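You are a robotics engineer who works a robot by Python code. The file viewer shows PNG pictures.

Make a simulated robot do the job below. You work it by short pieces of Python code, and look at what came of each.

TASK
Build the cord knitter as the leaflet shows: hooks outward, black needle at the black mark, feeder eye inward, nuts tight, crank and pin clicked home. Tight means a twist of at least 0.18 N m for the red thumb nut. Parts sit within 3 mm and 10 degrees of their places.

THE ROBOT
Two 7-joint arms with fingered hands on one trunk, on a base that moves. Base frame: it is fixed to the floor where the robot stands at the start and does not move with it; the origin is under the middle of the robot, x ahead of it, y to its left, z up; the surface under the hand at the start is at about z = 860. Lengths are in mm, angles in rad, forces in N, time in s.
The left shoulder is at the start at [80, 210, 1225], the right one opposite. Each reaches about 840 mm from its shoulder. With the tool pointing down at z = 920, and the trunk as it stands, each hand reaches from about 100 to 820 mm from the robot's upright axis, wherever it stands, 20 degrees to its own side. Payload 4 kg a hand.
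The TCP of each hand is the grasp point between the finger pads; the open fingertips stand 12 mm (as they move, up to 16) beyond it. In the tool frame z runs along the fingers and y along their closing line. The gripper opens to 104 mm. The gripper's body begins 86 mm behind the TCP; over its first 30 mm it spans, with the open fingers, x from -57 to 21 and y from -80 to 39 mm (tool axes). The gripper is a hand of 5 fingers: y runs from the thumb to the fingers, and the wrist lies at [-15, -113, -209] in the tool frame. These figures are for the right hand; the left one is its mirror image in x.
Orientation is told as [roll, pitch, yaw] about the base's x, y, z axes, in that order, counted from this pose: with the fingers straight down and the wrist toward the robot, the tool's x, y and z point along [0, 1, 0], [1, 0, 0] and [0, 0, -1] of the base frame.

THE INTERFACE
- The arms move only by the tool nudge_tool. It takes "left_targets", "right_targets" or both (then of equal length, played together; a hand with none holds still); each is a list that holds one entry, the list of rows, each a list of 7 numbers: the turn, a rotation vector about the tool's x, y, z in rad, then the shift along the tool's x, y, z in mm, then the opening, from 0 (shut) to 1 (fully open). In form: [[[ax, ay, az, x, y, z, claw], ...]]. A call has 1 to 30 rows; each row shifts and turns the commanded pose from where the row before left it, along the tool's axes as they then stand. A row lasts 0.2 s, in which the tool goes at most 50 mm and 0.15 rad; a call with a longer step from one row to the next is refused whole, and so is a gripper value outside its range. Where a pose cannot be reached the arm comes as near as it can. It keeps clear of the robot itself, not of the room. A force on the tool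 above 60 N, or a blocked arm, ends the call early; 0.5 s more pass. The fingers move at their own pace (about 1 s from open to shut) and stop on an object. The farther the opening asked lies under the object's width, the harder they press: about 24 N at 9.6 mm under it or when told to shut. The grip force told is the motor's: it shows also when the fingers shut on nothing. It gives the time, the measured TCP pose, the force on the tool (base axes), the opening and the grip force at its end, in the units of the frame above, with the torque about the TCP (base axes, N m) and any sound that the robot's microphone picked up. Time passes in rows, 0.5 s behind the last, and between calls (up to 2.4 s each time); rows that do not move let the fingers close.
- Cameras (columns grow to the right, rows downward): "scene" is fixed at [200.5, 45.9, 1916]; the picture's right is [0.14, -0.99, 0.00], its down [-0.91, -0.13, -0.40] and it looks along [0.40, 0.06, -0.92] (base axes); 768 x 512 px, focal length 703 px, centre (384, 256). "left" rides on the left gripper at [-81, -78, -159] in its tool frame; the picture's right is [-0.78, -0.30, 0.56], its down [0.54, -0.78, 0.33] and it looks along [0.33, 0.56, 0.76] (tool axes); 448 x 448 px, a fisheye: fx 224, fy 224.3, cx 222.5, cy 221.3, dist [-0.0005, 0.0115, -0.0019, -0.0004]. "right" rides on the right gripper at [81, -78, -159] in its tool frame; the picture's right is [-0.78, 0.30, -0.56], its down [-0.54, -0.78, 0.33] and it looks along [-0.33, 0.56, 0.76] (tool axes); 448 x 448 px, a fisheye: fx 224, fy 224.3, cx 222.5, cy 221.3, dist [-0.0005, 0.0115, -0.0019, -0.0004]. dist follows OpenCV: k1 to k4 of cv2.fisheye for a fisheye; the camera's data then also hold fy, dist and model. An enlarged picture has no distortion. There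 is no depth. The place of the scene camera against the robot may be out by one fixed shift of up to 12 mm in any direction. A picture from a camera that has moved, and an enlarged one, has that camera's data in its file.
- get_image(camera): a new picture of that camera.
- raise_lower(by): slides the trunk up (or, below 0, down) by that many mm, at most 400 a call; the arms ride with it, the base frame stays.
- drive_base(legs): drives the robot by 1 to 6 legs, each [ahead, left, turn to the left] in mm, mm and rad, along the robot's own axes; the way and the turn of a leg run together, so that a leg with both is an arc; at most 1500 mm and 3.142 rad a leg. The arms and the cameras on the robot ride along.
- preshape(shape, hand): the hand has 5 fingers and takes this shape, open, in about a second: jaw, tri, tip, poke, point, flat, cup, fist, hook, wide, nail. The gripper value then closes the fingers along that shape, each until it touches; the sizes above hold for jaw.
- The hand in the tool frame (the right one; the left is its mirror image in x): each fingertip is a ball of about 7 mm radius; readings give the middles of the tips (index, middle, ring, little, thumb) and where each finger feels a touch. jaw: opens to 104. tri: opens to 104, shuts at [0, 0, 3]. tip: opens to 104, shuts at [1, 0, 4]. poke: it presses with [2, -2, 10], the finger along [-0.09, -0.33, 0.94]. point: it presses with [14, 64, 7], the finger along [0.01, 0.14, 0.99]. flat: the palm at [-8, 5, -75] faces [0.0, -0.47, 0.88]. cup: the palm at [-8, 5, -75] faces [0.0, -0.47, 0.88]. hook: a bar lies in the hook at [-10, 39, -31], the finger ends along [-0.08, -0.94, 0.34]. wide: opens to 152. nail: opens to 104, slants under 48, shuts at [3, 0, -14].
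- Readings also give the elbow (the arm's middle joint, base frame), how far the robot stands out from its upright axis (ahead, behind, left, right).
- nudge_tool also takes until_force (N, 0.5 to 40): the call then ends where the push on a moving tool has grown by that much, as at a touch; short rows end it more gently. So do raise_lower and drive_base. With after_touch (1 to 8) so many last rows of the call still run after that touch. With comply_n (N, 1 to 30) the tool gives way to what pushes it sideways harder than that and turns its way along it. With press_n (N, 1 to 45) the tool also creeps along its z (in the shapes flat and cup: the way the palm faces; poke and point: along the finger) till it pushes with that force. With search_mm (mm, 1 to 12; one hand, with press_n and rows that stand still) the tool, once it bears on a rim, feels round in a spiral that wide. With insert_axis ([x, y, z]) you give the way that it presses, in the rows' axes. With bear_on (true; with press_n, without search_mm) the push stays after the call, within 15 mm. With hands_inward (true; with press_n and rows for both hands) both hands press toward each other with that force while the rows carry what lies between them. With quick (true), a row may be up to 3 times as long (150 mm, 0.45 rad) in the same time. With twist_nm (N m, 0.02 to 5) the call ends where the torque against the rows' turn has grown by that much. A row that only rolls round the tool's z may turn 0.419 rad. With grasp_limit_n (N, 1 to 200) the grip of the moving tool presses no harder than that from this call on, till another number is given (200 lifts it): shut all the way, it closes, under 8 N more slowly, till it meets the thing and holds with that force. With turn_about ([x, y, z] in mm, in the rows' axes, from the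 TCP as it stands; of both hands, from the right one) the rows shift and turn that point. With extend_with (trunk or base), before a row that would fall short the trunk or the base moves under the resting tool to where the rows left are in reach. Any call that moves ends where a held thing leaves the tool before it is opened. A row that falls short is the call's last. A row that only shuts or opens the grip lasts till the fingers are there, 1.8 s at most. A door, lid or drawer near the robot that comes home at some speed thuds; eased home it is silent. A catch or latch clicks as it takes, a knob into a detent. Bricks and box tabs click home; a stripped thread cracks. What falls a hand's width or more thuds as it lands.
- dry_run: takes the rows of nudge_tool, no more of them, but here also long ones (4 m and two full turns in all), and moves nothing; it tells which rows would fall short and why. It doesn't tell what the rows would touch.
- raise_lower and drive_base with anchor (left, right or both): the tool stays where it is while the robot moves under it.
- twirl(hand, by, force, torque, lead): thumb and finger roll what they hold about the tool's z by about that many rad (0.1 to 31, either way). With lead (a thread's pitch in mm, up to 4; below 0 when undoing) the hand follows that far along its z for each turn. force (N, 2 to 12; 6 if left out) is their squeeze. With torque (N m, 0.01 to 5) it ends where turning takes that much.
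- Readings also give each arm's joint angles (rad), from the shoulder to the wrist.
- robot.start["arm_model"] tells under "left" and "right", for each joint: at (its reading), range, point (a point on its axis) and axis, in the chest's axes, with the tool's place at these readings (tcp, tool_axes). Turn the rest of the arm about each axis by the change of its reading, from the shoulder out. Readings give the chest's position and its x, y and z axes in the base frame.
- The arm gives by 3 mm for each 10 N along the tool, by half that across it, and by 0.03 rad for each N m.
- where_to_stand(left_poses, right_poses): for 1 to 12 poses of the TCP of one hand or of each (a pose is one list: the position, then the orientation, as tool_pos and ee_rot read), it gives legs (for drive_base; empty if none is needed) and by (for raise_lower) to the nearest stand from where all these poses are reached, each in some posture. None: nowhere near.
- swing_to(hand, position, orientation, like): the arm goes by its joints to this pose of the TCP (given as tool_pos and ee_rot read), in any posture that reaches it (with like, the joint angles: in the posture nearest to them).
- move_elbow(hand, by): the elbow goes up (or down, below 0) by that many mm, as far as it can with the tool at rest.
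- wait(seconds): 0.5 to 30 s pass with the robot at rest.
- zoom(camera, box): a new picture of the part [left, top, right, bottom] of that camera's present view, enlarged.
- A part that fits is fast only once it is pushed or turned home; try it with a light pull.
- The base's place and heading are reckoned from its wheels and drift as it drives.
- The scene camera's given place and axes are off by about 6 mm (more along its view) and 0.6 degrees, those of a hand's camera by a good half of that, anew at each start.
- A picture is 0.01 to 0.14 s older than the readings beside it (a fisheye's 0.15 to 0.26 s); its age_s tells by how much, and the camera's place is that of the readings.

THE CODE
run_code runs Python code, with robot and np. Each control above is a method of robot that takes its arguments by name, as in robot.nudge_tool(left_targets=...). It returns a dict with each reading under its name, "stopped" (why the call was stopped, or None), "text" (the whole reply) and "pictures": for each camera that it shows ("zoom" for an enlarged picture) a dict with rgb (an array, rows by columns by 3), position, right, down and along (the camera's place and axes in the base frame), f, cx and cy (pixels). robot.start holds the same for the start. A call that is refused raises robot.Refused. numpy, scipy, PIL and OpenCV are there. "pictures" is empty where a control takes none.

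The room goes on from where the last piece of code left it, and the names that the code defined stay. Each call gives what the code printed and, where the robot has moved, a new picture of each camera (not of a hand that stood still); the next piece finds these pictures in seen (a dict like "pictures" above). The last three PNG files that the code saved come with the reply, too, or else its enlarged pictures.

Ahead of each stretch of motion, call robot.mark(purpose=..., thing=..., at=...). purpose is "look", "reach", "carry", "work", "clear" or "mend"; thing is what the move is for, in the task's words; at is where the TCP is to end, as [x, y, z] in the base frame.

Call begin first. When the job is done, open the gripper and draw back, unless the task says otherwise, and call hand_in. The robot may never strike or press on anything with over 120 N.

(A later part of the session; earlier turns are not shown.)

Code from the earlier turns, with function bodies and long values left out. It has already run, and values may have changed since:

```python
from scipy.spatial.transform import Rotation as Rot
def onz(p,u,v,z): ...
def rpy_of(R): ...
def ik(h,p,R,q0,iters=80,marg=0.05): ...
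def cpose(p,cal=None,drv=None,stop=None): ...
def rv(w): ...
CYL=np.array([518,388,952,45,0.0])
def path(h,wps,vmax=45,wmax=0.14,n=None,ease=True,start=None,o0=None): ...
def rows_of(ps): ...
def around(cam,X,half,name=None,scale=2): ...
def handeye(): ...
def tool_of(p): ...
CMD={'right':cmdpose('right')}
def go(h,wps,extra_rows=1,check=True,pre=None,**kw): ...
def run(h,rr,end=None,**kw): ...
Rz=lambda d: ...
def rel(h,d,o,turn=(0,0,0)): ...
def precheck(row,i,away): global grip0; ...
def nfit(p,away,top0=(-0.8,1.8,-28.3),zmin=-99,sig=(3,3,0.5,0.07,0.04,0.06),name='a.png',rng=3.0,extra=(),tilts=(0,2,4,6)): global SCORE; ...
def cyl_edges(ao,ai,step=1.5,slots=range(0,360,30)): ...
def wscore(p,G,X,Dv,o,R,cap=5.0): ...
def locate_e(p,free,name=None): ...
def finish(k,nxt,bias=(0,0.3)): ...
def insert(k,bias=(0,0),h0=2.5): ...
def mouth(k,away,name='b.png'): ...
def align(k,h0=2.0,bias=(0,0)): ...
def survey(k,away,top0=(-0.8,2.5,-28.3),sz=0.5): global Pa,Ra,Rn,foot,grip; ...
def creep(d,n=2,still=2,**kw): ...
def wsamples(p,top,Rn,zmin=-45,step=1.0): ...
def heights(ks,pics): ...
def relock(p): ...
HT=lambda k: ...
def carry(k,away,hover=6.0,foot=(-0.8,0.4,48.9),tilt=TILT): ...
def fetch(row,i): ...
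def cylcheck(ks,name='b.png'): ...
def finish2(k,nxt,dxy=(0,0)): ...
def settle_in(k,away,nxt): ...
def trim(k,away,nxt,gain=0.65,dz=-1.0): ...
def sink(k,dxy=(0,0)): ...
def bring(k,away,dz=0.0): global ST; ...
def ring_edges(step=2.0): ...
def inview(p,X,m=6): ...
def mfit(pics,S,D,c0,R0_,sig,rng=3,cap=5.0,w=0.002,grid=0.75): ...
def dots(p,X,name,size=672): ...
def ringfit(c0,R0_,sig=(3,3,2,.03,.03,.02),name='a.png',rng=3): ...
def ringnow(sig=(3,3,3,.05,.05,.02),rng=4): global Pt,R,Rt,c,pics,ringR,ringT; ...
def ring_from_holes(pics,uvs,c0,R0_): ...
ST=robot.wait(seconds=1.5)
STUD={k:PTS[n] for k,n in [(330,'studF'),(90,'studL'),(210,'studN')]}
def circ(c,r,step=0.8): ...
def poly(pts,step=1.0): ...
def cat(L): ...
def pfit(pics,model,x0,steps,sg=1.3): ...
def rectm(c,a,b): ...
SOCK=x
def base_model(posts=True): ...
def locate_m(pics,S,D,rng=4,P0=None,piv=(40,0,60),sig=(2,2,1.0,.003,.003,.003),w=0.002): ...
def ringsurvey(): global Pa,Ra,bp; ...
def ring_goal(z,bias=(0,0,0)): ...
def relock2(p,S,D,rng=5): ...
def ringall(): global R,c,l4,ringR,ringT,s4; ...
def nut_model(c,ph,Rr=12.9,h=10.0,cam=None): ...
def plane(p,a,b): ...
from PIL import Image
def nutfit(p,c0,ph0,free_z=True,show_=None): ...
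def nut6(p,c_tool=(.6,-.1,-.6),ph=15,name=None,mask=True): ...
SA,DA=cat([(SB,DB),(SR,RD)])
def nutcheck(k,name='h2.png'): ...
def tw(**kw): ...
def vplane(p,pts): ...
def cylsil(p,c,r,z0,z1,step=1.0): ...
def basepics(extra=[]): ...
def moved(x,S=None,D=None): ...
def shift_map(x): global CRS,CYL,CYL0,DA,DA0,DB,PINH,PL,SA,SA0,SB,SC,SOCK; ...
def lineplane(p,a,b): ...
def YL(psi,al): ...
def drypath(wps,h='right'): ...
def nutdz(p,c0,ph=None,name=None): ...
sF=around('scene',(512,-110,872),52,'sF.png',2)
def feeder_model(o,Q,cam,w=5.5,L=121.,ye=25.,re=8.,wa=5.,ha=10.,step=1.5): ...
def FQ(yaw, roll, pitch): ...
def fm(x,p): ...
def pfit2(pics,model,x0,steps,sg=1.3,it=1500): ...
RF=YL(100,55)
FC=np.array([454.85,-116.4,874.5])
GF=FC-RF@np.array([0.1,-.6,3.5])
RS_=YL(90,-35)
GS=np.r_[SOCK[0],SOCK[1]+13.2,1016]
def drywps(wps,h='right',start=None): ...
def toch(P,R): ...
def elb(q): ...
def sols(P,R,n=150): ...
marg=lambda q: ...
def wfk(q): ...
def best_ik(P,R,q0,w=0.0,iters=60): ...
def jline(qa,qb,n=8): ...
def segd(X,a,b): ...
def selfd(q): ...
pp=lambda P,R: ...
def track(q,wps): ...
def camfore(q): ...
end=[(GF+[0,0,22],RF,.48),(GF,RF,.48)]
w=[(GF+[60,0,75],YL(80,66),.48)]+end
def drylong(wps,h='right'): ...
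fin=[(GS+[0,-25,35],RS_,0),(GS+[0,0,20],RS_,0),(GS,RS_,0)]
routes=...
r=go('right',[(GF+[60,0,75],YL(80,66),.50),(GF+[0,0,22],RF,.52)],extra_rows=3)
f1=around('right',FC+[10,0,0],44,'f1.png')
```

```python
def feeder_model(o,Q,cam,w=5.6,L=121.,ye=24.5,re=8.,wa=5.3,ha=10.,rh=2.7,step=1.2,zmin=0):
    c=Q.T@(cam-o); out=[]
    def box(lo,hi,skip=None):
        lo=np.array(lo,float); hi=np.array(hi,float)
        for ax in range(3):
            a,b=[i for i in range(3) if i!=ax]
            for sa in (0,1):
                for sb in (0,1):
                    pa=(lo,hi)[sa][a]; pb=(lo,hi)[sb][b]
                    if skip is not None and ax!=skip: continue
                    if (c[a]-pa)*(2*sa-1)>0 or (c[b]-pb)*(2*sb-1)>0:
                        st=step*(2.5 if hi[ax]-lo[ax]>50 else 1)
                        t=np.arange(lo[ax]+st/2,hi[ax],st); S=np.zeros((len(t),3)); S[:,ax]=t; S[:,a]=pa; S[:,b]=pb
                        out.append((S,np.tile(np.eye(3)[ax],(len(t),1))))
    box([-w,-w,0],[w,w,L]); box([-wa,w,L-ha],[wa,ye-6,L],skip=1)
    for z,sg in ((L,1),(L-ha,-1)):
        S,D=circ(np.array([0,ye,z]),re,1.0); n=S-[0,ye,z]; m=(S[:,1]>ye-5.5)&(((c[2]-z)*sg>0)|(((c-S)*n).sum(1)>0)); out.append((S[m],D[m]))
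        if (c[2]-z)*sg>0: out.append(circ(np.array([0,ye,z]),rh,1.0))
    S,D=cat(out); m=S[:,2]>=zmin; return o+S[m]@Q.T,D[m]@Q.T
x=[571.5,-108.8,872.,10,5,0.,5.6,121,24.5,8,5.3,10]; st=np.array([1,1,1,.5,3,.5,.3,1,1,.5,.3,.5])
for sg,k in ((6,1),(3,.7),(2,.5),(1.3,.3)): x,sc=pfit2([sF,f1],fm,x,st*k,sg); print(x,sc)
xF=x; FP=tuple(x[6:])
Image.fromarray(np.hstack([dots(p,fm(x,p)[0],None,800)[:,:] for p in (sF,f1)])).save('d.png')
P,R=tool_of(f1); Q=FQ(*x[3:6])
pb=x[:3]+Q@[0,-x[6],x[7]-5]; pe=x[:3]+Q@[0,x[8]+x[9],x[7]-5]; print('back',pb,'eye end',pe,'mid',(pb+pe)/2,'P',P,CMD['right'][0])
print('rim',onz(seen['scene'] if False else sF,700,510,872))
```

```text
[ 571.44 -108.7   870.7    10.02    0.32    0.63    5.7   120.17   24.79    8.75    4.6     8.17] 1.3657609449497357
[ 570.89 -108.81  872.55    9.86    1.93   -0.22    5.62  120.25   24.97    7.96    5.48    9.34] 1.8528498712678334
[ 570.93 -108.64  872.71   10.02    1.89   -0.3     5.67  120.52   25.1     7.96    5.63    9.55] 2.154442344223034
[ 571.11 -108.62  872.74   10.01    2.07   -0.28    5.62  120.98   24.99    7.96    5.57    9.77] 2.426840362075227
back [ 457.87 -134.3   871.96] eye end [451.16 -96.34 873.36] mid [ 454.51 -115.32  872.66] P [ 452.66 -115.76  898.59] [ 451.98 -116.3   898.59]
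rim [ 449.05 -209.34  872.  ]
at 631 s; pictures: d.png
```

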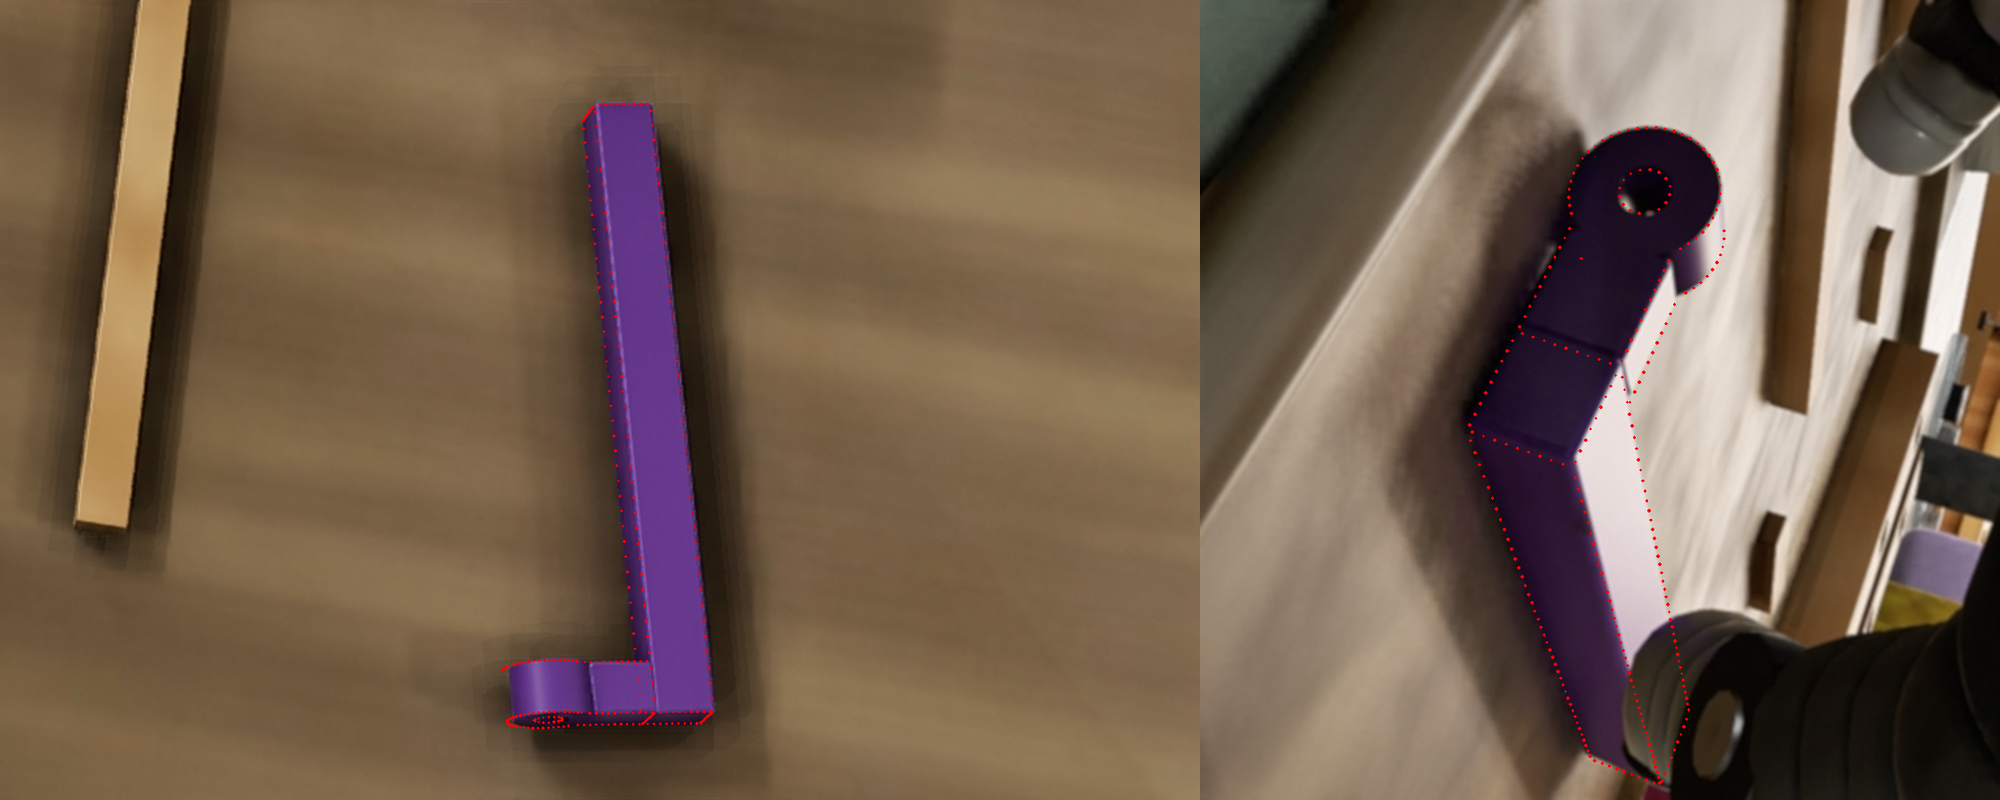

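```python
C0,Rc=CMD['right']
rows=[rel('right',(-.3,.2,-6),.50),rel('right',(-.3,.2,-7),.48),rel('right',(0,0,-4.5),.47),rel('right',(0,0,-2.2),.47),rel('right',(0,0,-1.4),.47),rel('right',(0,0,-1.0),.47)]+[rel('right',(0,0,0),.47)]*2
r=run('right',rows,until_force=2.0)
f2=around('right',FC+[10,0,0],44,'f1.png'); s2=around('scene',FC+[15,0,0],26,'s2.png',1)
def ffit(pics,x0,sgs=((4,1),(2,.5),(1.3,.3))):
    x=np.array(x0[:6],float)
    for sg,k in sgs: x,sc=pfit2(pics,lambda y,p:fm([*y,*FP],p),x,np.array([1,1,1,.5,2,.5])*k,sg)
    print('feeder',x,'sc %.2f'%sc); return x
x=ffit([f2,sF],xF)
P,R=tool_of(f2); Q=FQ(*x[3:6])
for i in (0,4): print('tip in feeder frame',Q.T@(P+R@np.array(r['right_fingertips'][i])-x[:3])-[0,0,FP[1]])
```

```text
t 632.6 stopped None
right pos [ 451.  -115.3  876.5] rpy [-55.35   0.    99.87] F [0.1, -1.0, 0.0] M [0.0, -0.01, 0.03] w 48.2 g 0.1 elb [73.4, -72.6, 971.1]
 rows 8 cmd [ 451.6  -116.    876.55] meas-cmd [-0.6   0.7  -0.05] [ 0.06 -0.32 -0.14] tips [0.4, 31.1, 4.2] [-0.4, -31.4, 3.4]
  > right_mean force: [0.17, -0.07, -0.18]
feeder [ 571.37 -108.64  871.98   10.19    2.95   -0.33] sc 2.17
tip in feeder frame [-0.92 45.51 -4.93]
tip in feeder frame [  3.39 -16.85  -4.38]
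at 633 s; pictures: scene, right, f1.png, s2.png
```

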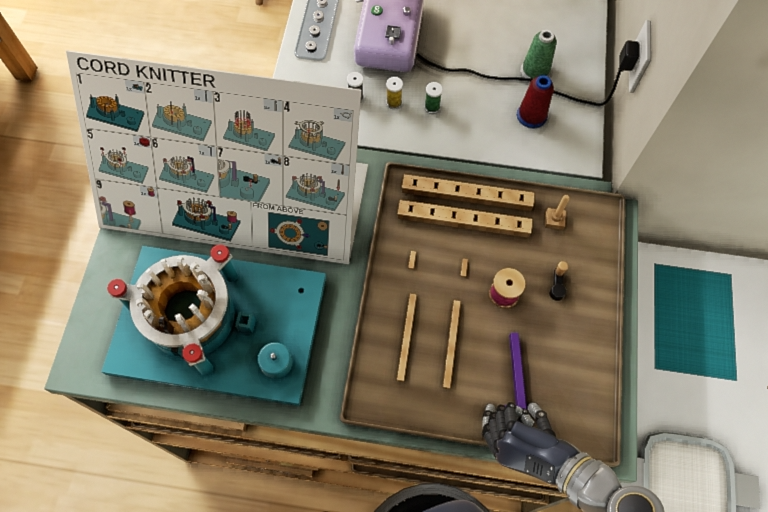

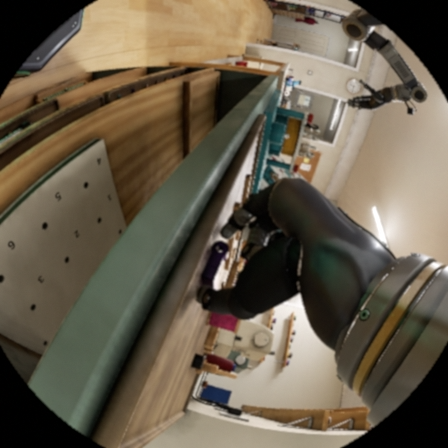

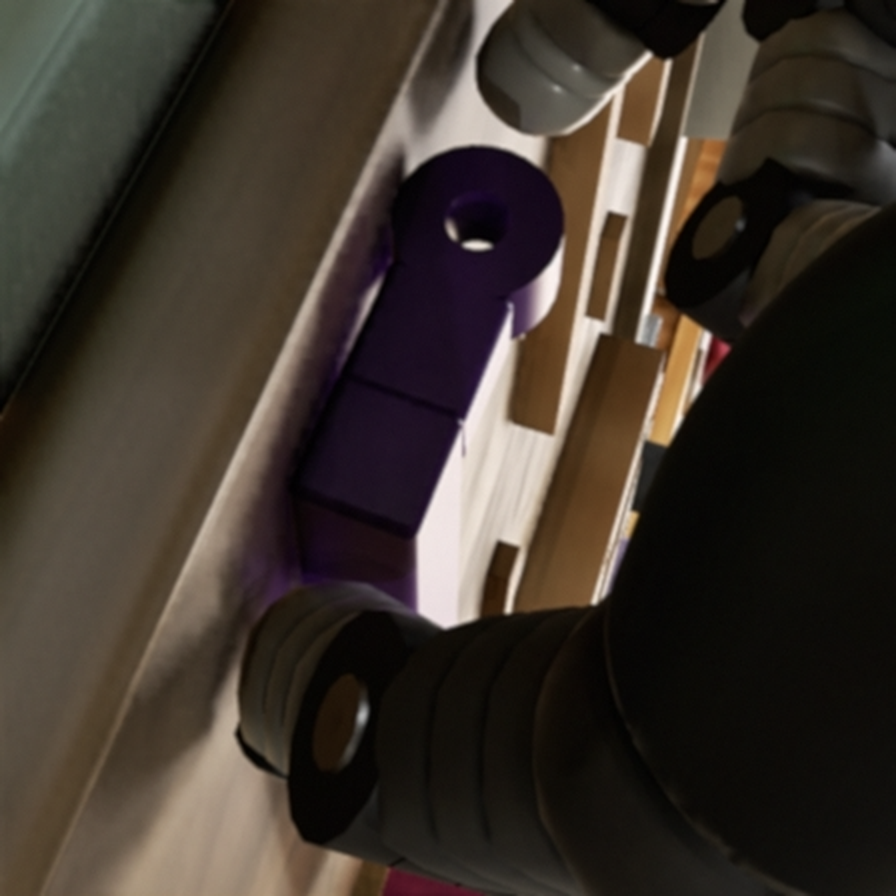

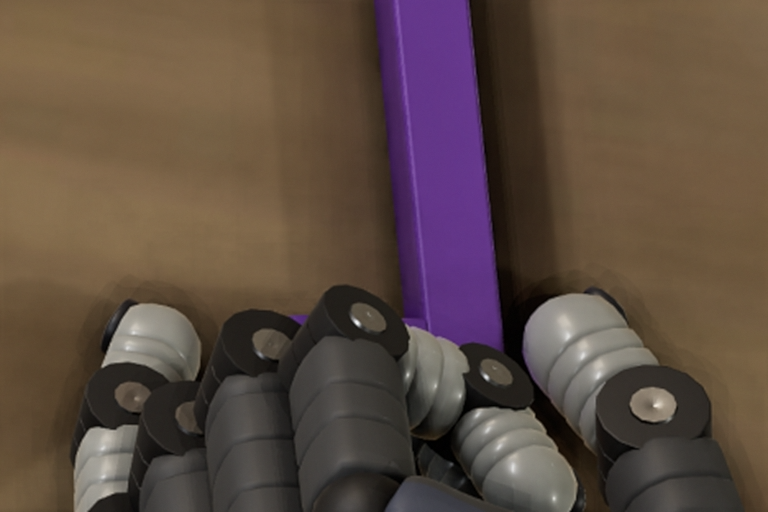

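```python
C0,Rc=CMD['right']; d=np.array([0,0,-.8])
r=run('right',[rel('right',d,.42)]+[rel('right',(0,0,0),0.0)]*6,end=(C0+d,Rc),grasp_limit_n=8)
f2=around('right',FC+[10,0,0],44,'f1.png')
def fhand(p,x0=None,name=None,extra=[]):
    """held feeder: top centre and axes in the tool frame"""
    P,R=tool_of(p); o,_=cpose(p)
    c0,Q0=x0
    def mod(y,pp):
        Q=R@rv(np.radians(y[3:]))@Q0; top=P+R@(c0+y[:3])
        return feeder_model(top-Q[:,2]*FP[1],Q,cpose(pp)[0],*FP,zmin=(FP[1]-40 if pp is p else 0))
    y=np.zeros(6)
    for sg,k in ((4,1),(2,.5),(1.3,.3)): y,sc=pfit2([p]+extra,mod,y,np.array([1,1,1,2,4,2])*k,sg)
    c,Q=c0+y[:3],rv(np.radians(y[3:]))@Q0
    print('feeder top in tool',c,'post dir',-Q[:,2],'eye dir',Q[:,1],'sc %.2f'%sc)
    if name: Image.fromarray(np.hstack([dots(pp,mod(y,pp)[0],None,800) for pp in [p]+extra])).save(name)
    return c,Q
P,R=tool_of(f2); Q=FQ(*x[3:6]); FH=(R.T@(x[:3]+Q[:,2]*FP[1]-P),R.T@Q); print(FH)
FH=fhand(f2,FH,'d.png')
```

```text
t 634.7 stopped None
right pos [ 452.6 -115.8  875.5] rpy [-55.35   0.11  99.87] F [-0.4, -0.8, 1.0] M [0.01, -0.02, -0.01] w 33.4 g 3.4 elb [73.4, -72.6, 971.1]
 rows 7 cmd [ 451.6  -116.    875.75] meas-cmd [ 1.    0.2  -0.25] [-0.05 -0.34 -0.14] tips [0.3, 22.5, 3.8] [-0.4, -24.6, 3.7]
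  > right_mean force: [-0.05, 0.0, 0.55]
  > right_touch: [[-1.5, 19.1, 3.8], -, -, -, [-0.2, -20.1, 3.6]]
(array([  5.02, -14.7 ,  -0.61]), array([[-0.82, -0.04,  0.57],
       [-0.05,  1.  , -0.01],
       [-0.57, -0.03, -0.82]]))
feeder top in tool [  4.63 -13.67  -1.63] post dir [-0.45 -0.01  0.89] eye dir [-0.07  1.   -0.03] sc 1.49
at 635 s; pictures: scene, right, f1.png, d.png
```

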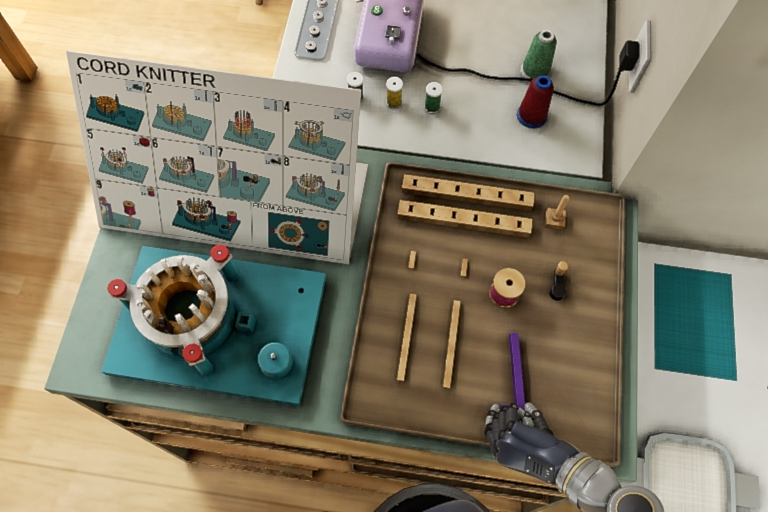

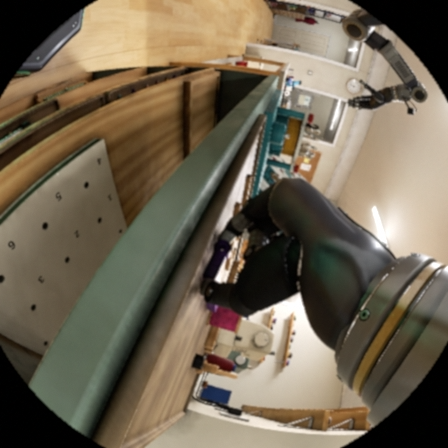

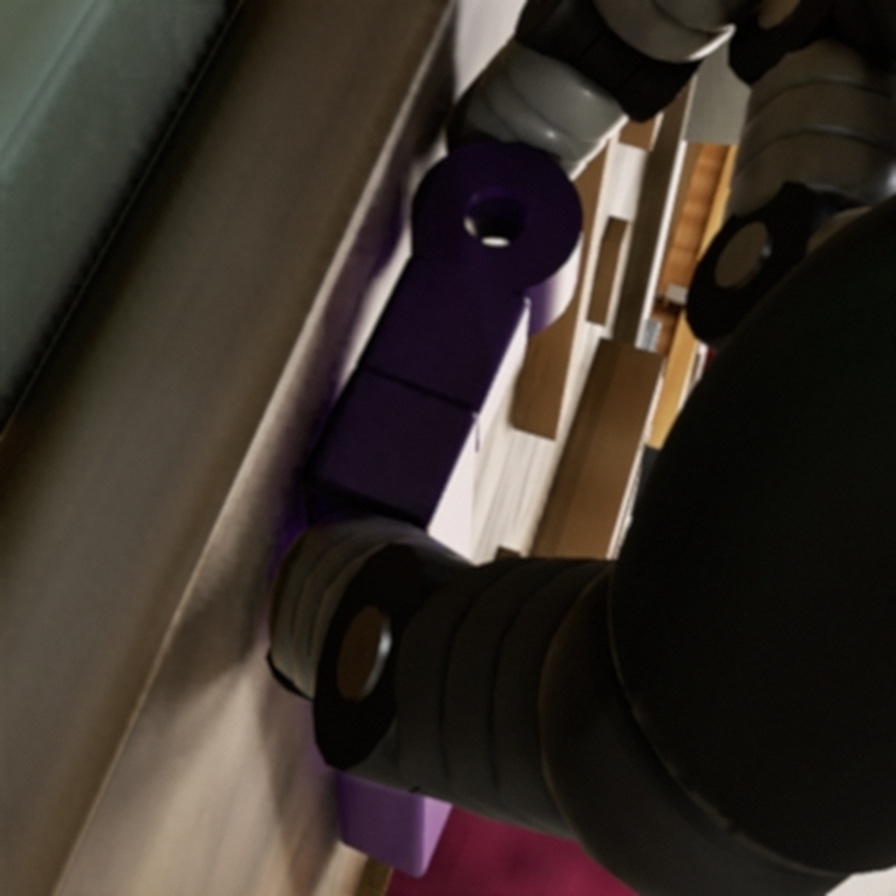

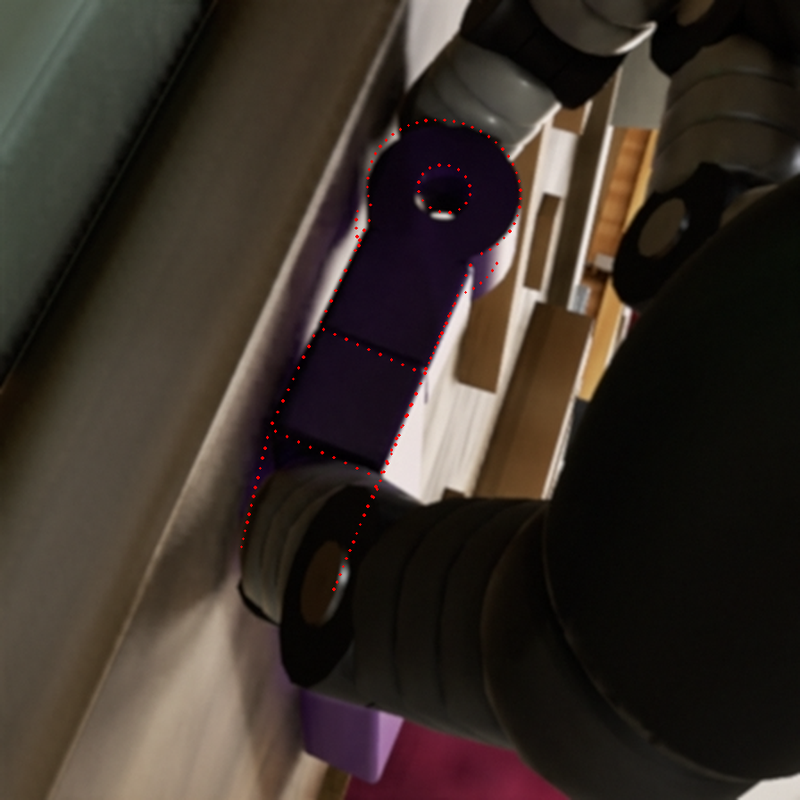

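```python
robot.mark(purpose='carry',thing='feeder',at=[float(v) for v in GS])
C0,Rc=CMD['right']
r=go('right',[(C0+[2,4,22],Rc,0),(C0+[14,34,52],YL(98,54),0)],extra_rows=2,vmax=22,pre=[0])
def fhand(p,x0,name=None,extra=[],k0=1.0):
    P,R=tool_of(p); c0,Q0=x0; t,_=handeye()
    def mod(y,pp):
        Q=R@rv(np.radians(y[3:]))@Q0; top=P+R@(c0+y[:3])
        S,D=feeder_model(top-Q[:,2]*FP[1],Q,cpose(pp)[0],*FP)
        if pp is p:
            St=(S-P)@R; u=St-t; u/=np.linalg.norm(u,axis=1)[:,None]; m=np.ones(len(S),bool)
            for cc,rr in THUMB:
                v=np.array(cc)-t; m&=np.linalg.norm(v-(u@v)[:,None]*u,axis=1)>rr
            S,D=S[m],D[m]
        return S,D
    y=np.zeros(6)
    for sg,k in ((6,k0),(3,.7),(2,.5),(1.3,.3)): y,sc=pfit2([p]+extra,mod,y,np.array([.7,.7,.7,1,2,2])*k,sg)
    c,Q=c0+y[:3],rv(np.radians(y[3:]))@Q0
    print('feeder top in tool',c,'post dir',np.round(-Q[:,2],3),'beta %.1f'%np.degrees(np.arctan2(Q[0,2],-Q[2,2])),'eye dir',Q[:,1],'sc %.2f'%sc)
    if name: Image.fromarray(np.hstack([dots(pp,mod(y,pp)[0],None,800) for pp in [p]+extra])).save(name)
    return c,Q
THUMB=[((0,-24.6,3.7),8),((0,-29,-6),9),((0,-33,-15),10),((0,-37,-25),10),((0,-41,-35),10)]
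FH0=(np.array([3.9,-13.7,-0.5]),(tool_of(f2)[1].T@FQ(*x[3:6])))
def fshot(name='f1.png'):
    P,R=CMD['right']; return around('right',P+R@np.array([-22,-12,35.]),48,name)
f3=fshot()
```

```text
t 636.4 stopped None
right pos [465.7 -81.6 926.6] rpy [-54.26  -0.11  98.09] F [-0.2, -0.1, -0.4] M [0.02, 0.02, -0.02] w 33.7 g 3.5 elb [74.0, -74.8, 974.4]
 rows 8 cmd [465.6  -82.   927.75] meas-cmd [ 0.1   0.4  -1.15] [ 0.15 -0.24  0.09] tips [0.3, 22.5, 3.8] [-0.4, -24.6, 3.7]
  > right_mean force: [0.28, 0.45, -0.28]
  > right_touch: [[-1.8, 19.3, 2.7], -, -, -, [-0.9, -19.0, 2.9]]
at 636 s; pictures: scene, right, f1.png
```

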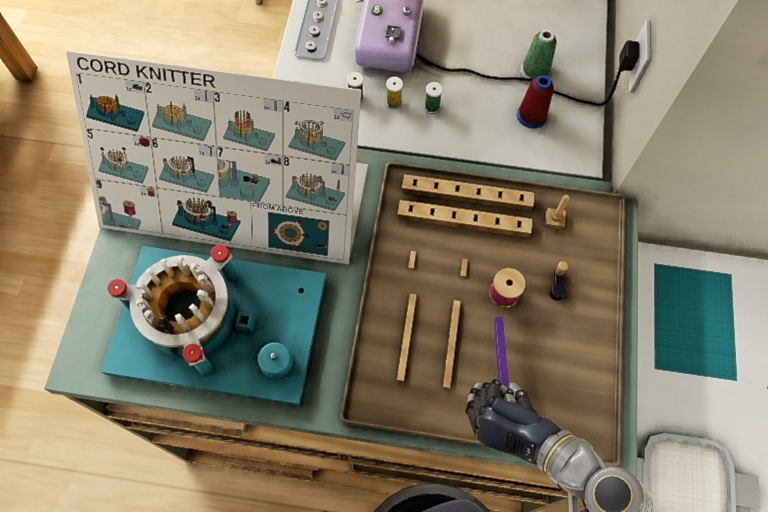

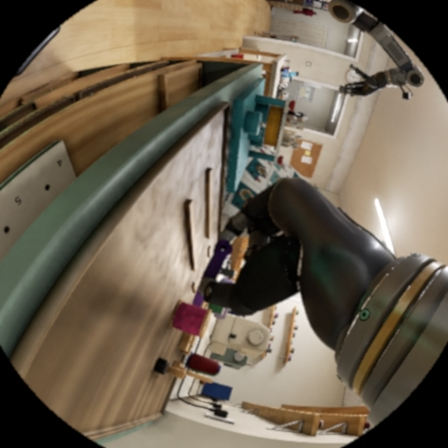

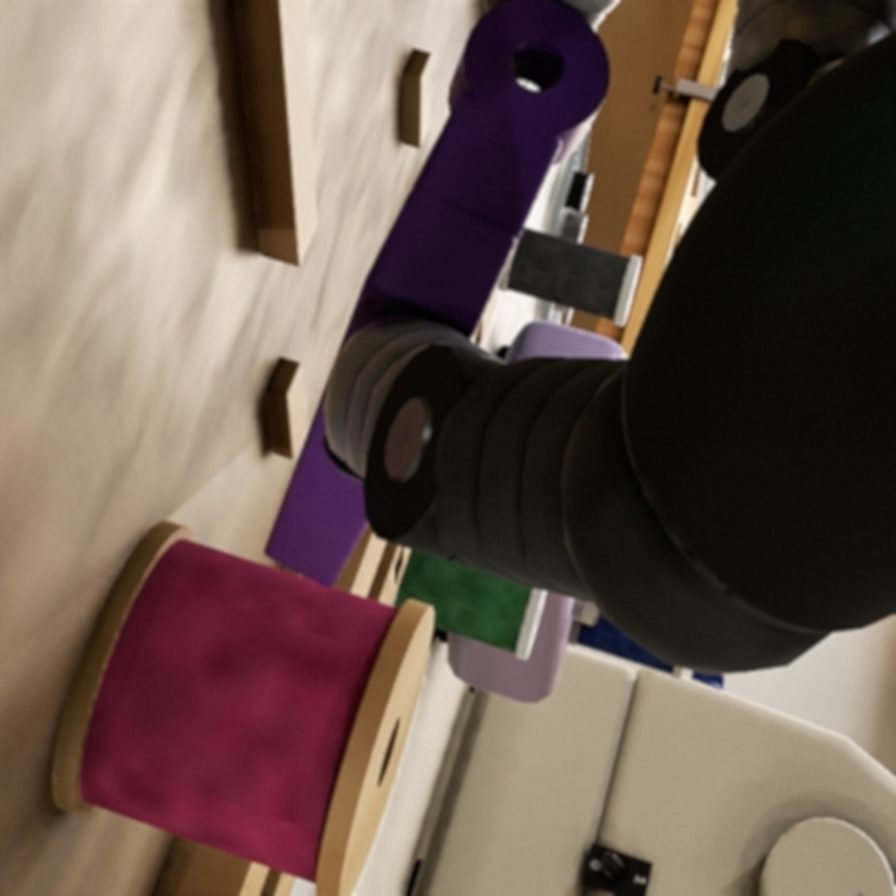

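```python
c,Q=FH0; best=None
FH=fhand(f3,(c,rv([0,np.radians(9),0])@Q),'d.png')
P,R=CMD['right']; print('foot',P+R@(FH[0]-FH[1][:,2]*FP[1]))
```

```text
feeder top in tool [  4.01 -13.45  -0.79] post dir [-0.41 -0.01  0.91] beta 24.5 eye dir [-0.11  0.99 -0.04] sc 1.75
foot [582.11 -80.76 900.86]
at 636 s; pictures: d.png
```

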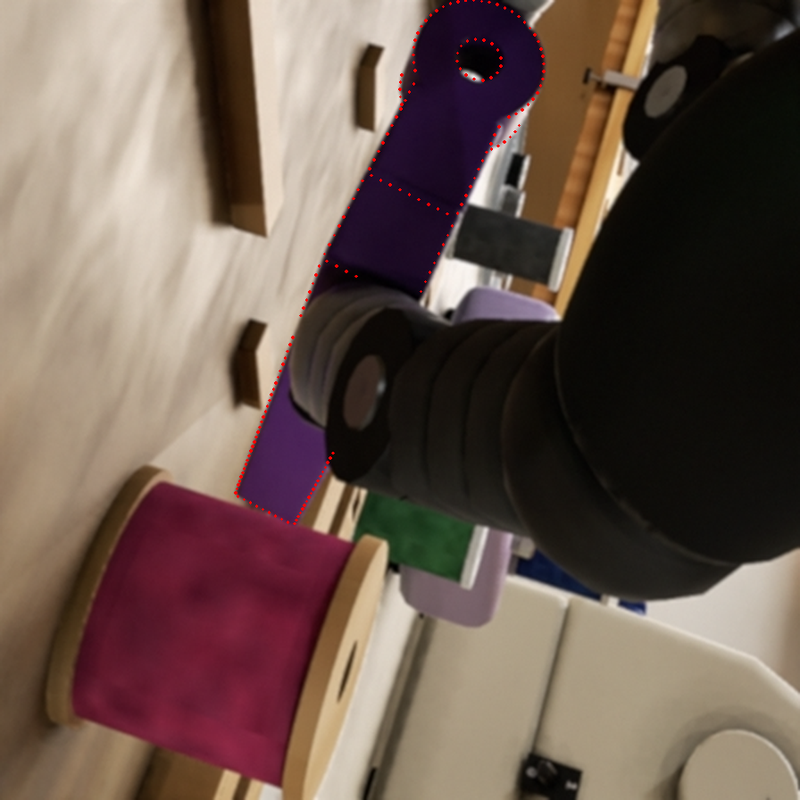

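```python
def faim(FH,zfoot,xy=None,yaw=None):
    c,Q=FH; Rt=Rz(np.degrees(CYL[4]) if yaw is None else yaw); R=Rt@Q.T
    foot=np.r_[SOCK[:2] if xy is None else xy,zfoot]; return foot-R@(c-Q[:,2]*FP[1]),R
Pf,Rf=faim((FH[0],rv([0,np.radians(-2),0])@FH[1]),924.5); print(Pf,np.degrees(rpy_of(Rf)))
wps=[(np.array([485,-5,975.]),YL(95,48),0),(np.array([515,135,1040.]),YL(90,16),0),(Pf+[0,-22,14],rv([0,-.08,0])@Rf,0),(Pf,Rf,0)]
ps=path('right',wps,start=CMD['right'],wmax=.12)
print([np.round(p+R@(FH[0]-FH[1][:,2]*FP[1])) for p,R,_ in ps[::2]])
r=go('right',wps,extra_rows=4,wmax=.12)
print(r['right_joint angles'])
f4=fshot(); s4=around('scene',np.r_[SOCK[:2],955],40,'s4.png',1)
```

```text
[ 520.38  311.95 1043.16] [26.5  -0.73 96.17]
[array([582., -81., 901.]), array([592., -40., 922.]), array([601.,  23., 941.]), array([600.,  77., 949.]), array([586., 130., 946.]), array([566., 184., 942.]), array([541., 238., 939.]), array([519., 287., 933.])]
DRY: right hand would fall short: row 9, 10, 11, 12, 13, 14, 15 (row 9: joint 1, 2 at its end (1 is at the shoulder); short by 13.0 mm and 0.052 rad; another posture of the arm reaches the last pose; with extend_with the robot looks for a place from which the rows are in reach)
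right fingertips at the last pose, as now bent (base frame): [[516.0, 335.0, 1040.0], [553.0, 311.0, 1088.0], [571.0, 311.0, 1087.0], [583.0, 311.0, 1088.0], [522.0, 287.0, 1040.0]]
Traceback (most recent call last):
  File "code191", line 9, in <module>
    r=go('right',wps,extra_rows=4,wmax=.12)
  File "code30", line 18, in go
    print('DRY:',d['text']); raise RuntimeError('dry')
                             ^^^^^^^^^^^^^^^^^^^^^^^^^
RuntimeError: dry
at 636 s; pictures: scene
```

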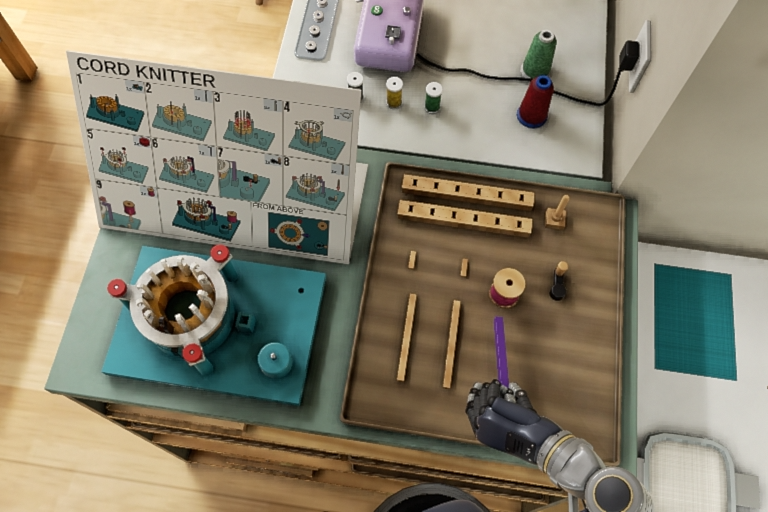

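```python
qn=np.array(ST['right_joint angles'])
def trace(wps,q):
    ps=path('right',wps,start=CMD['right'],vmax=15,wmax=.04); E=[];F=[]
    for P,R,_ in ps[1:]:
        q,ok=ik('right',*toch(P,R),q); E.append(elb(q)); F.append(P+R@(FH[0]-FH[1][:,2]*FP[1]))
    return np.array(E),np.array(F),q
tail=[(Pf+[0,-22,12],rv([0,-.08,0])@Rf,0),(Pf,Rf,0)]
routes=dict(
 a=[((490,-20,960),YL(95,50)),((520,120,1010),YL(90,20))],
 b=[((495,20,950),YL(92,55)),((525,160,1010),YL(88,25))],
 c=[((490,40,950),YL(100,55)),((520,180,1010),YL(95,25))],
 e=[((495,30,955),YL(92,52)),((535,140,1000),YL(88,28))],
 f=[((500,20,955),YL(95,50)),((545,130,1010),YL(92,15))],
 g=[((490,60,955),YL(100,52)),((530,200,1020),YL(100,15))])
RT={}
for k,m in routes.items():
    w=[(np.array(p,float),R,0) for p,R in m]+tail; RT[k]=w
    ps=path('right',w,start=CMD['right'],wmax=.12); d=robot.dry_run(right_targets=[[[float(v) for v in x] for x in rows_of(ps)]])['text'].split('\n')[0]
    E,F,q=trace(w,qn); print(k,d[:110]); print('   elbow',E[::len(E)//5].round().tolist(),E[-1].round()); print('   foot',F[::len(F)//6].round().tolist())
```

```text
a every row is in reach
   elbow [[74.0, -74.0, 974.0], [140.0, -97.0, 953.0], [291.0, -175.0, 995.0], [391.0, -198.0, 1083.0], [391.0, -198.0, 1084.0], [392.0, -200.0, 1087.0]] [ 392. -200. 1087.]
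   foot [[584.0, -76.0, 903.0], [606.0, -12.0, 926.0], [611.0, 47.0, 925.0], [602.0, 103.0, 923.0], [580.0, 159.0, 926.0], [555.0, 211.0, 932.0], [528.0, 266.0, 936.0]]
b every row is in reach
   elbow [[73.0, -71.0, 973.0], [84.0, -54.0, 963.0], [268.0, 65.0, 934.0], [392.0, -19.0, 979.0], [445.0, -3.0, 1026.0], [460.0, 41.0, 1048.0]] [ 460.   41. 1048.]
   foot [[584.0, -76.0, 902.0], [611.0, 7.0, 924.0], [621.0, 83.0, 927.0], [612.0, 144.0, 930.0], [586.0, 191.0, 931.0], [556.0, 229.0, 935.0], [524.0, 276.0, 936.0]]
c every row is in reach
   elbow [[73.0, -72.0, 974.0], [82.0, -63.0, 966.0], [261.0, 65.0, 933.0], [388.0, -8.0, 976.0], [445.0, 1.0, 1025.0], [460.0, 42.0, 1047.0]] [ 460.   42. 1047.]
   foot [[583.0, -75.0, 902.0], [603.0, 27.0, 920.0], [615.0, 109.0, 925.0], [610.0, 170.0, 931.0], [586.0, 208.0, 930.0], [556.0, 236.0, 934.0], [524.0, 276.0, 936.0]]
e every row is in reach
   elbow [[73.0, -71.0, 974.0], [92.0, -58.0, 960.0], [282.0, 57.0, 935.0], [398.0, -24.0, 984.0], [448.0, -2.0, 1030.0]] [ 461.   40. 1048.]
   foot [[583.0, -76.0, 902.0], [607.0, 9.0, 921.0], [627.0, 82.0, 924.0], [619.0, 142.0, 925.0], [589.0, 188.0, 929.0], [553.0, 231.0, 934.0], [519.0, 286.0, 932.0]]
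f every row is in reach
   elbow [[73.0, -73.0, 974.0], [111.0, -67.0, 954.0], [277.0, -5.0, 930.0], [373.0, -57.0, 974.0], [438.0, -30.0, 1021.0], [464.0, 28.0, 1051.0]] [ 463.   34. 1051.]
   foot [[584.0, -76.0, 902.0], [613.0, 12.0, 919.0], [627.0, 64.0, 916.0], [624.0, 105.0, 916.0], [591.0, 165.0, 922.0], [546.0, 235.0, 934.0], [514.0, 298.0, 925.0]]
g every row is in reach
   elbow [[73.0, -72.0, 974.0], [81.0, -66.0, 967.0], [264.0, 40.0, 929.0], [393.0, -13.0, 979.0], [446.0, 1.0, 1027.0], [460.0, 41.0, 1048.0]] [ 460.   41. 1048.]
   foot [[583.0, -75.0, 902.0], [598.0, 27.0, 916.0], [611.0, 109.0, 921.0], [615.0, 166.0, 925.0], [595.0, 210.0, 927.0], [560.0, 238.0, 932.0], [524.0, 276.0, 936.0]]
at 636 s; pictures: scene
```

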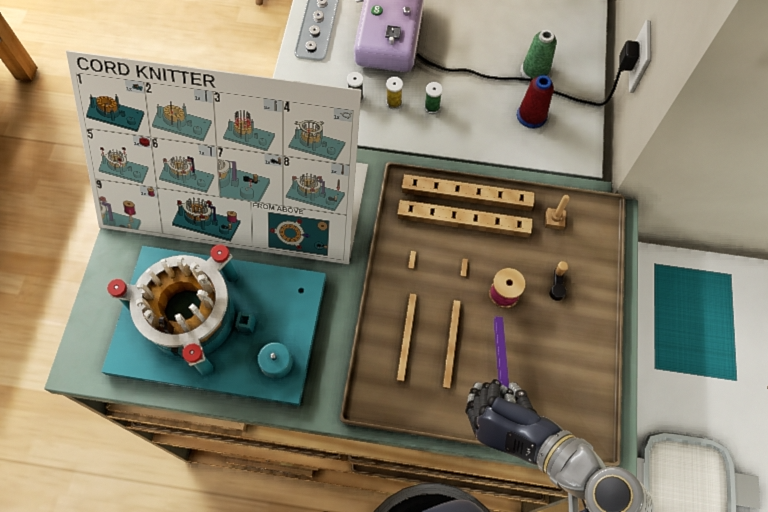

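```python
r=go('right',RT['b'],extra_rows=4,wmax=.12)
print(r['right_joint angles'])
f4=fshot(); s4=around('scene',np.r_[SOCK[:2],955],40,'s4.png',1)
```

```text
t 641.9 stopped None
right pos [ 518.8  310.7 1043.5] rpy [26.3  -0.74 96.2 ] F [0.0, -0.4, 0.1] M [-0.02, 0.02, -0.03] w 30.8 g 3.7 elb [473.2, 9.1, 1062.0]
 rows 21 cmd [ 520.38  311.95 1043.16] meas-cmd [-1.58 -1.25  0.34] [ 0.04 -0.2   0.03] tips [0.3, 22.5, 3.8] [-0.4, -24.6, 3.7]
  > right_mean force: [-0.22, 0.11, -0.08]
  > right_touch: [[-1.7, 18.2, 4.0], -, -, -, [-0.4, -18.4, 2.6]]
[0.454, 1.056, -0.684, 1.26, 1.471, -1.794, -0.389]
at 642 s; pictures: scene, right, f1.png, s4.png
```

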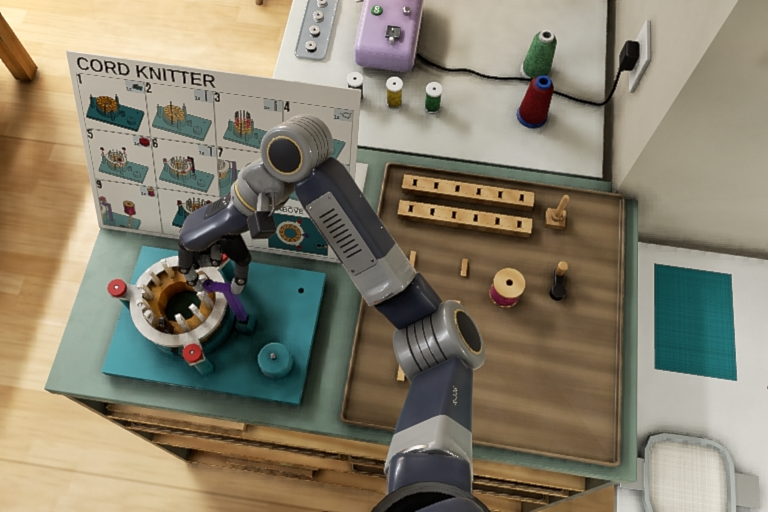

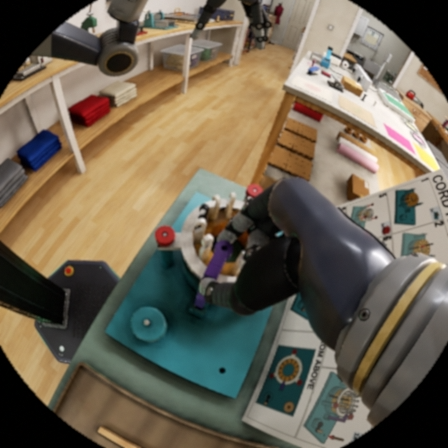

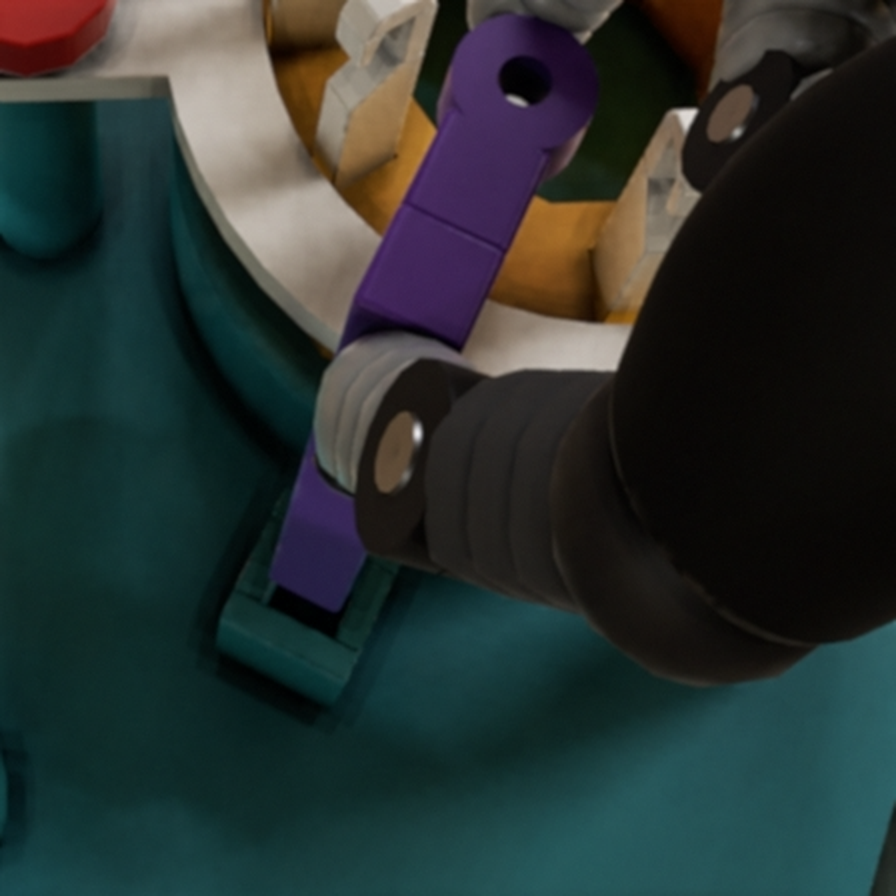

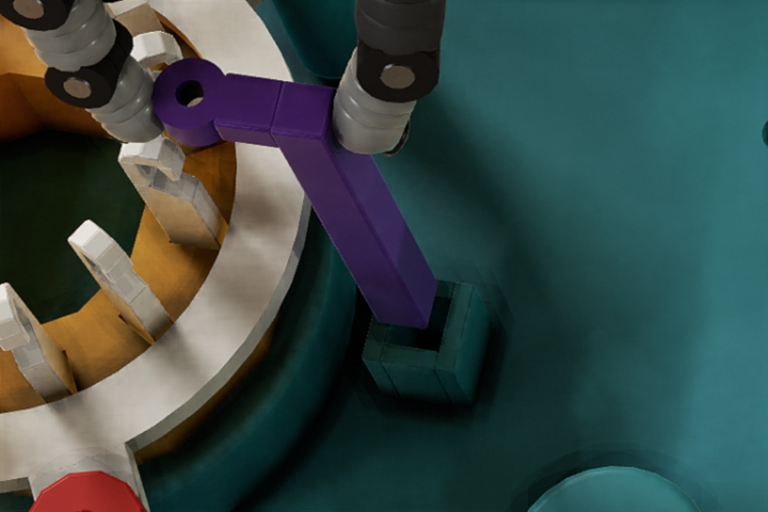

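```python
BP=[np.r_[CYL[:2],960]+[-45,-20,0],(480,260,900),(570,240,890)]
SN,DN=cat([circ(np.r_[STUD[k][:2],973.6],12.8) for k in STUD])
def fcheck(name='d.png'):
    global FH
    f=fshot(None); s=around('scene',np.r_[SOCK[:2],955],40)
    Pa,Ra=locate_m(basepics()+[f],SA,DA)
    FH=fhand(f,FH,None,k0=.7); P,R=tool_of(f)
    for nm,(c,Q) in (('hand',FH),('both',fhand(f,FH,None,extra=[s],k0=.5))):
        foot=P+R@(c-Q[:,2]*FP[1]); Qw=R@Q
        print(nm,'foot-socket',foot-SOCK[:3],'tilt',np.degrees(Rot.from_matrix(Qw@Rz(-np.degrees(CYL[4]))).as_rotvec()))
    FH=(c,Q)
    mod=lambda pp:np.vstack([feeder_model(foot,Qw,cpose(pp)[0],*FP)[0],rectm(SOCK[:3],6.3,6.3)[0],rectm(SOCK[:3],10.9,10.9)[0]])
    Image.fromarray(np.hstack([dots(pp,mod(pp),None,800) for pp in (f,s)])).save(name)
    return P,R,foot,Qw
P,R,foot,Qw=fcheck()
```

```text
located 0.97 tool [ 519.69  311.91 1042.52] -cmd [-0.7  -0.04 -0.64] [ 0.07 -0.15  0.14]
feeder top in tool [  3.17 -12.71  -0.56] post dir [-0.44 -0.02  0.9 ] beta 25.9 eye dir [-0.1   0.99 -0.03] sc 1.02
feeder top in tool [  3.58 -13.49  -1.31] post dir [-0.44 -0.01  0.9 ] beta 26.0 eye dir [-0.1   0.99 -0.03] sc 2.02
hand foot-socket [-0.9  -0.11 12.88] tilt [-0.41  0.37  0.51]
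both foot-socket [-0.77 -0.2  13.71] tilt [-0.08  0.34  0.57]
at 642 s; pictures: d.png
```

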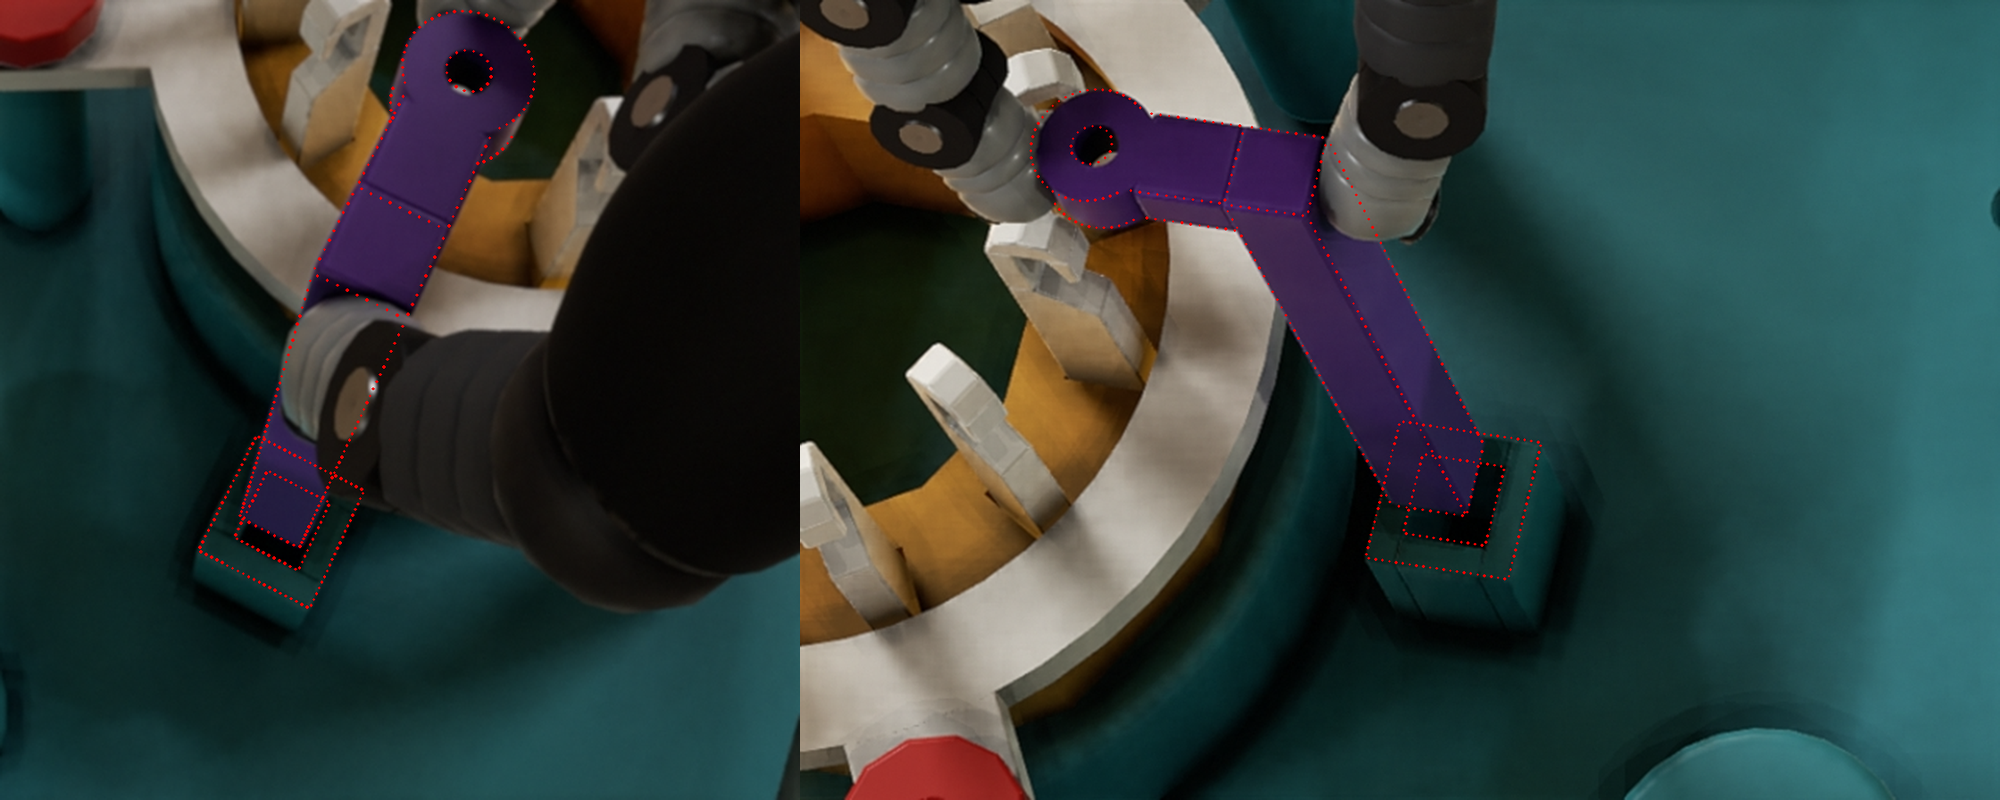

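```python
C0,Rc=CMD['right']
r=go('right',[(C0+[0.4,0.1,-11.3],Rz(-.4)@Rc,0)],extra_rows=3,n=4)
P,R,foot,Qw=fcheck()
```

```text
t 643.3 stopped None
right pos [ 520.6  311.5 1031.7] rpy [26.41 -0.69 95.57] F [-0.5, 0.1, 0.1] M [0.01, -0.01, 0.02] w 30.8 g 3.6 elb [469.3, 6.8, 1059.2]
 rows 7 cmd [ 520.78  312.05 1031.86] meas-cmd [-0.18 -0.55 -0.16] [-0.03 -0.09 -0.2 ] tips [0.3, 22.5, 3.8] [-0.4, -24.6, 3.7]
  > right_mean force: [-0.16, -0.14, -0.26]
  > right_touch: [[-1.0, 19.1, 3.7], -, -, -, [-1.3, -19.0, 3.5]]
located 1.04 tool [ 520.7   312.07 1031.71] -cmd [-0.08  0.02 -0.15] [-0.01 -0.28 -0.14]
feeder top in tool [  4.86 -15.32  -4.27] post dir [-0.44 -0.    0.9 ] beta 26.3 eye dir [-0.09  0.99 -0.04] sc 1.17
feeder top in tool [  3.36 -13.36  -1.12] post dir [-0.44 -0.01  0.9 ] beta 26.1 eye dir [-0.1   0.99 -0.03] sc 2.02
hand foot-socket [ 1.28 -0.73  6.12] tilt [ 0.45 -0.07  0.18]
both foot-socket [0.58 0.27 2.65] tilt [-0.01  0.14 -0.01]
at 643 s; pictures: scene, right, d.png
```

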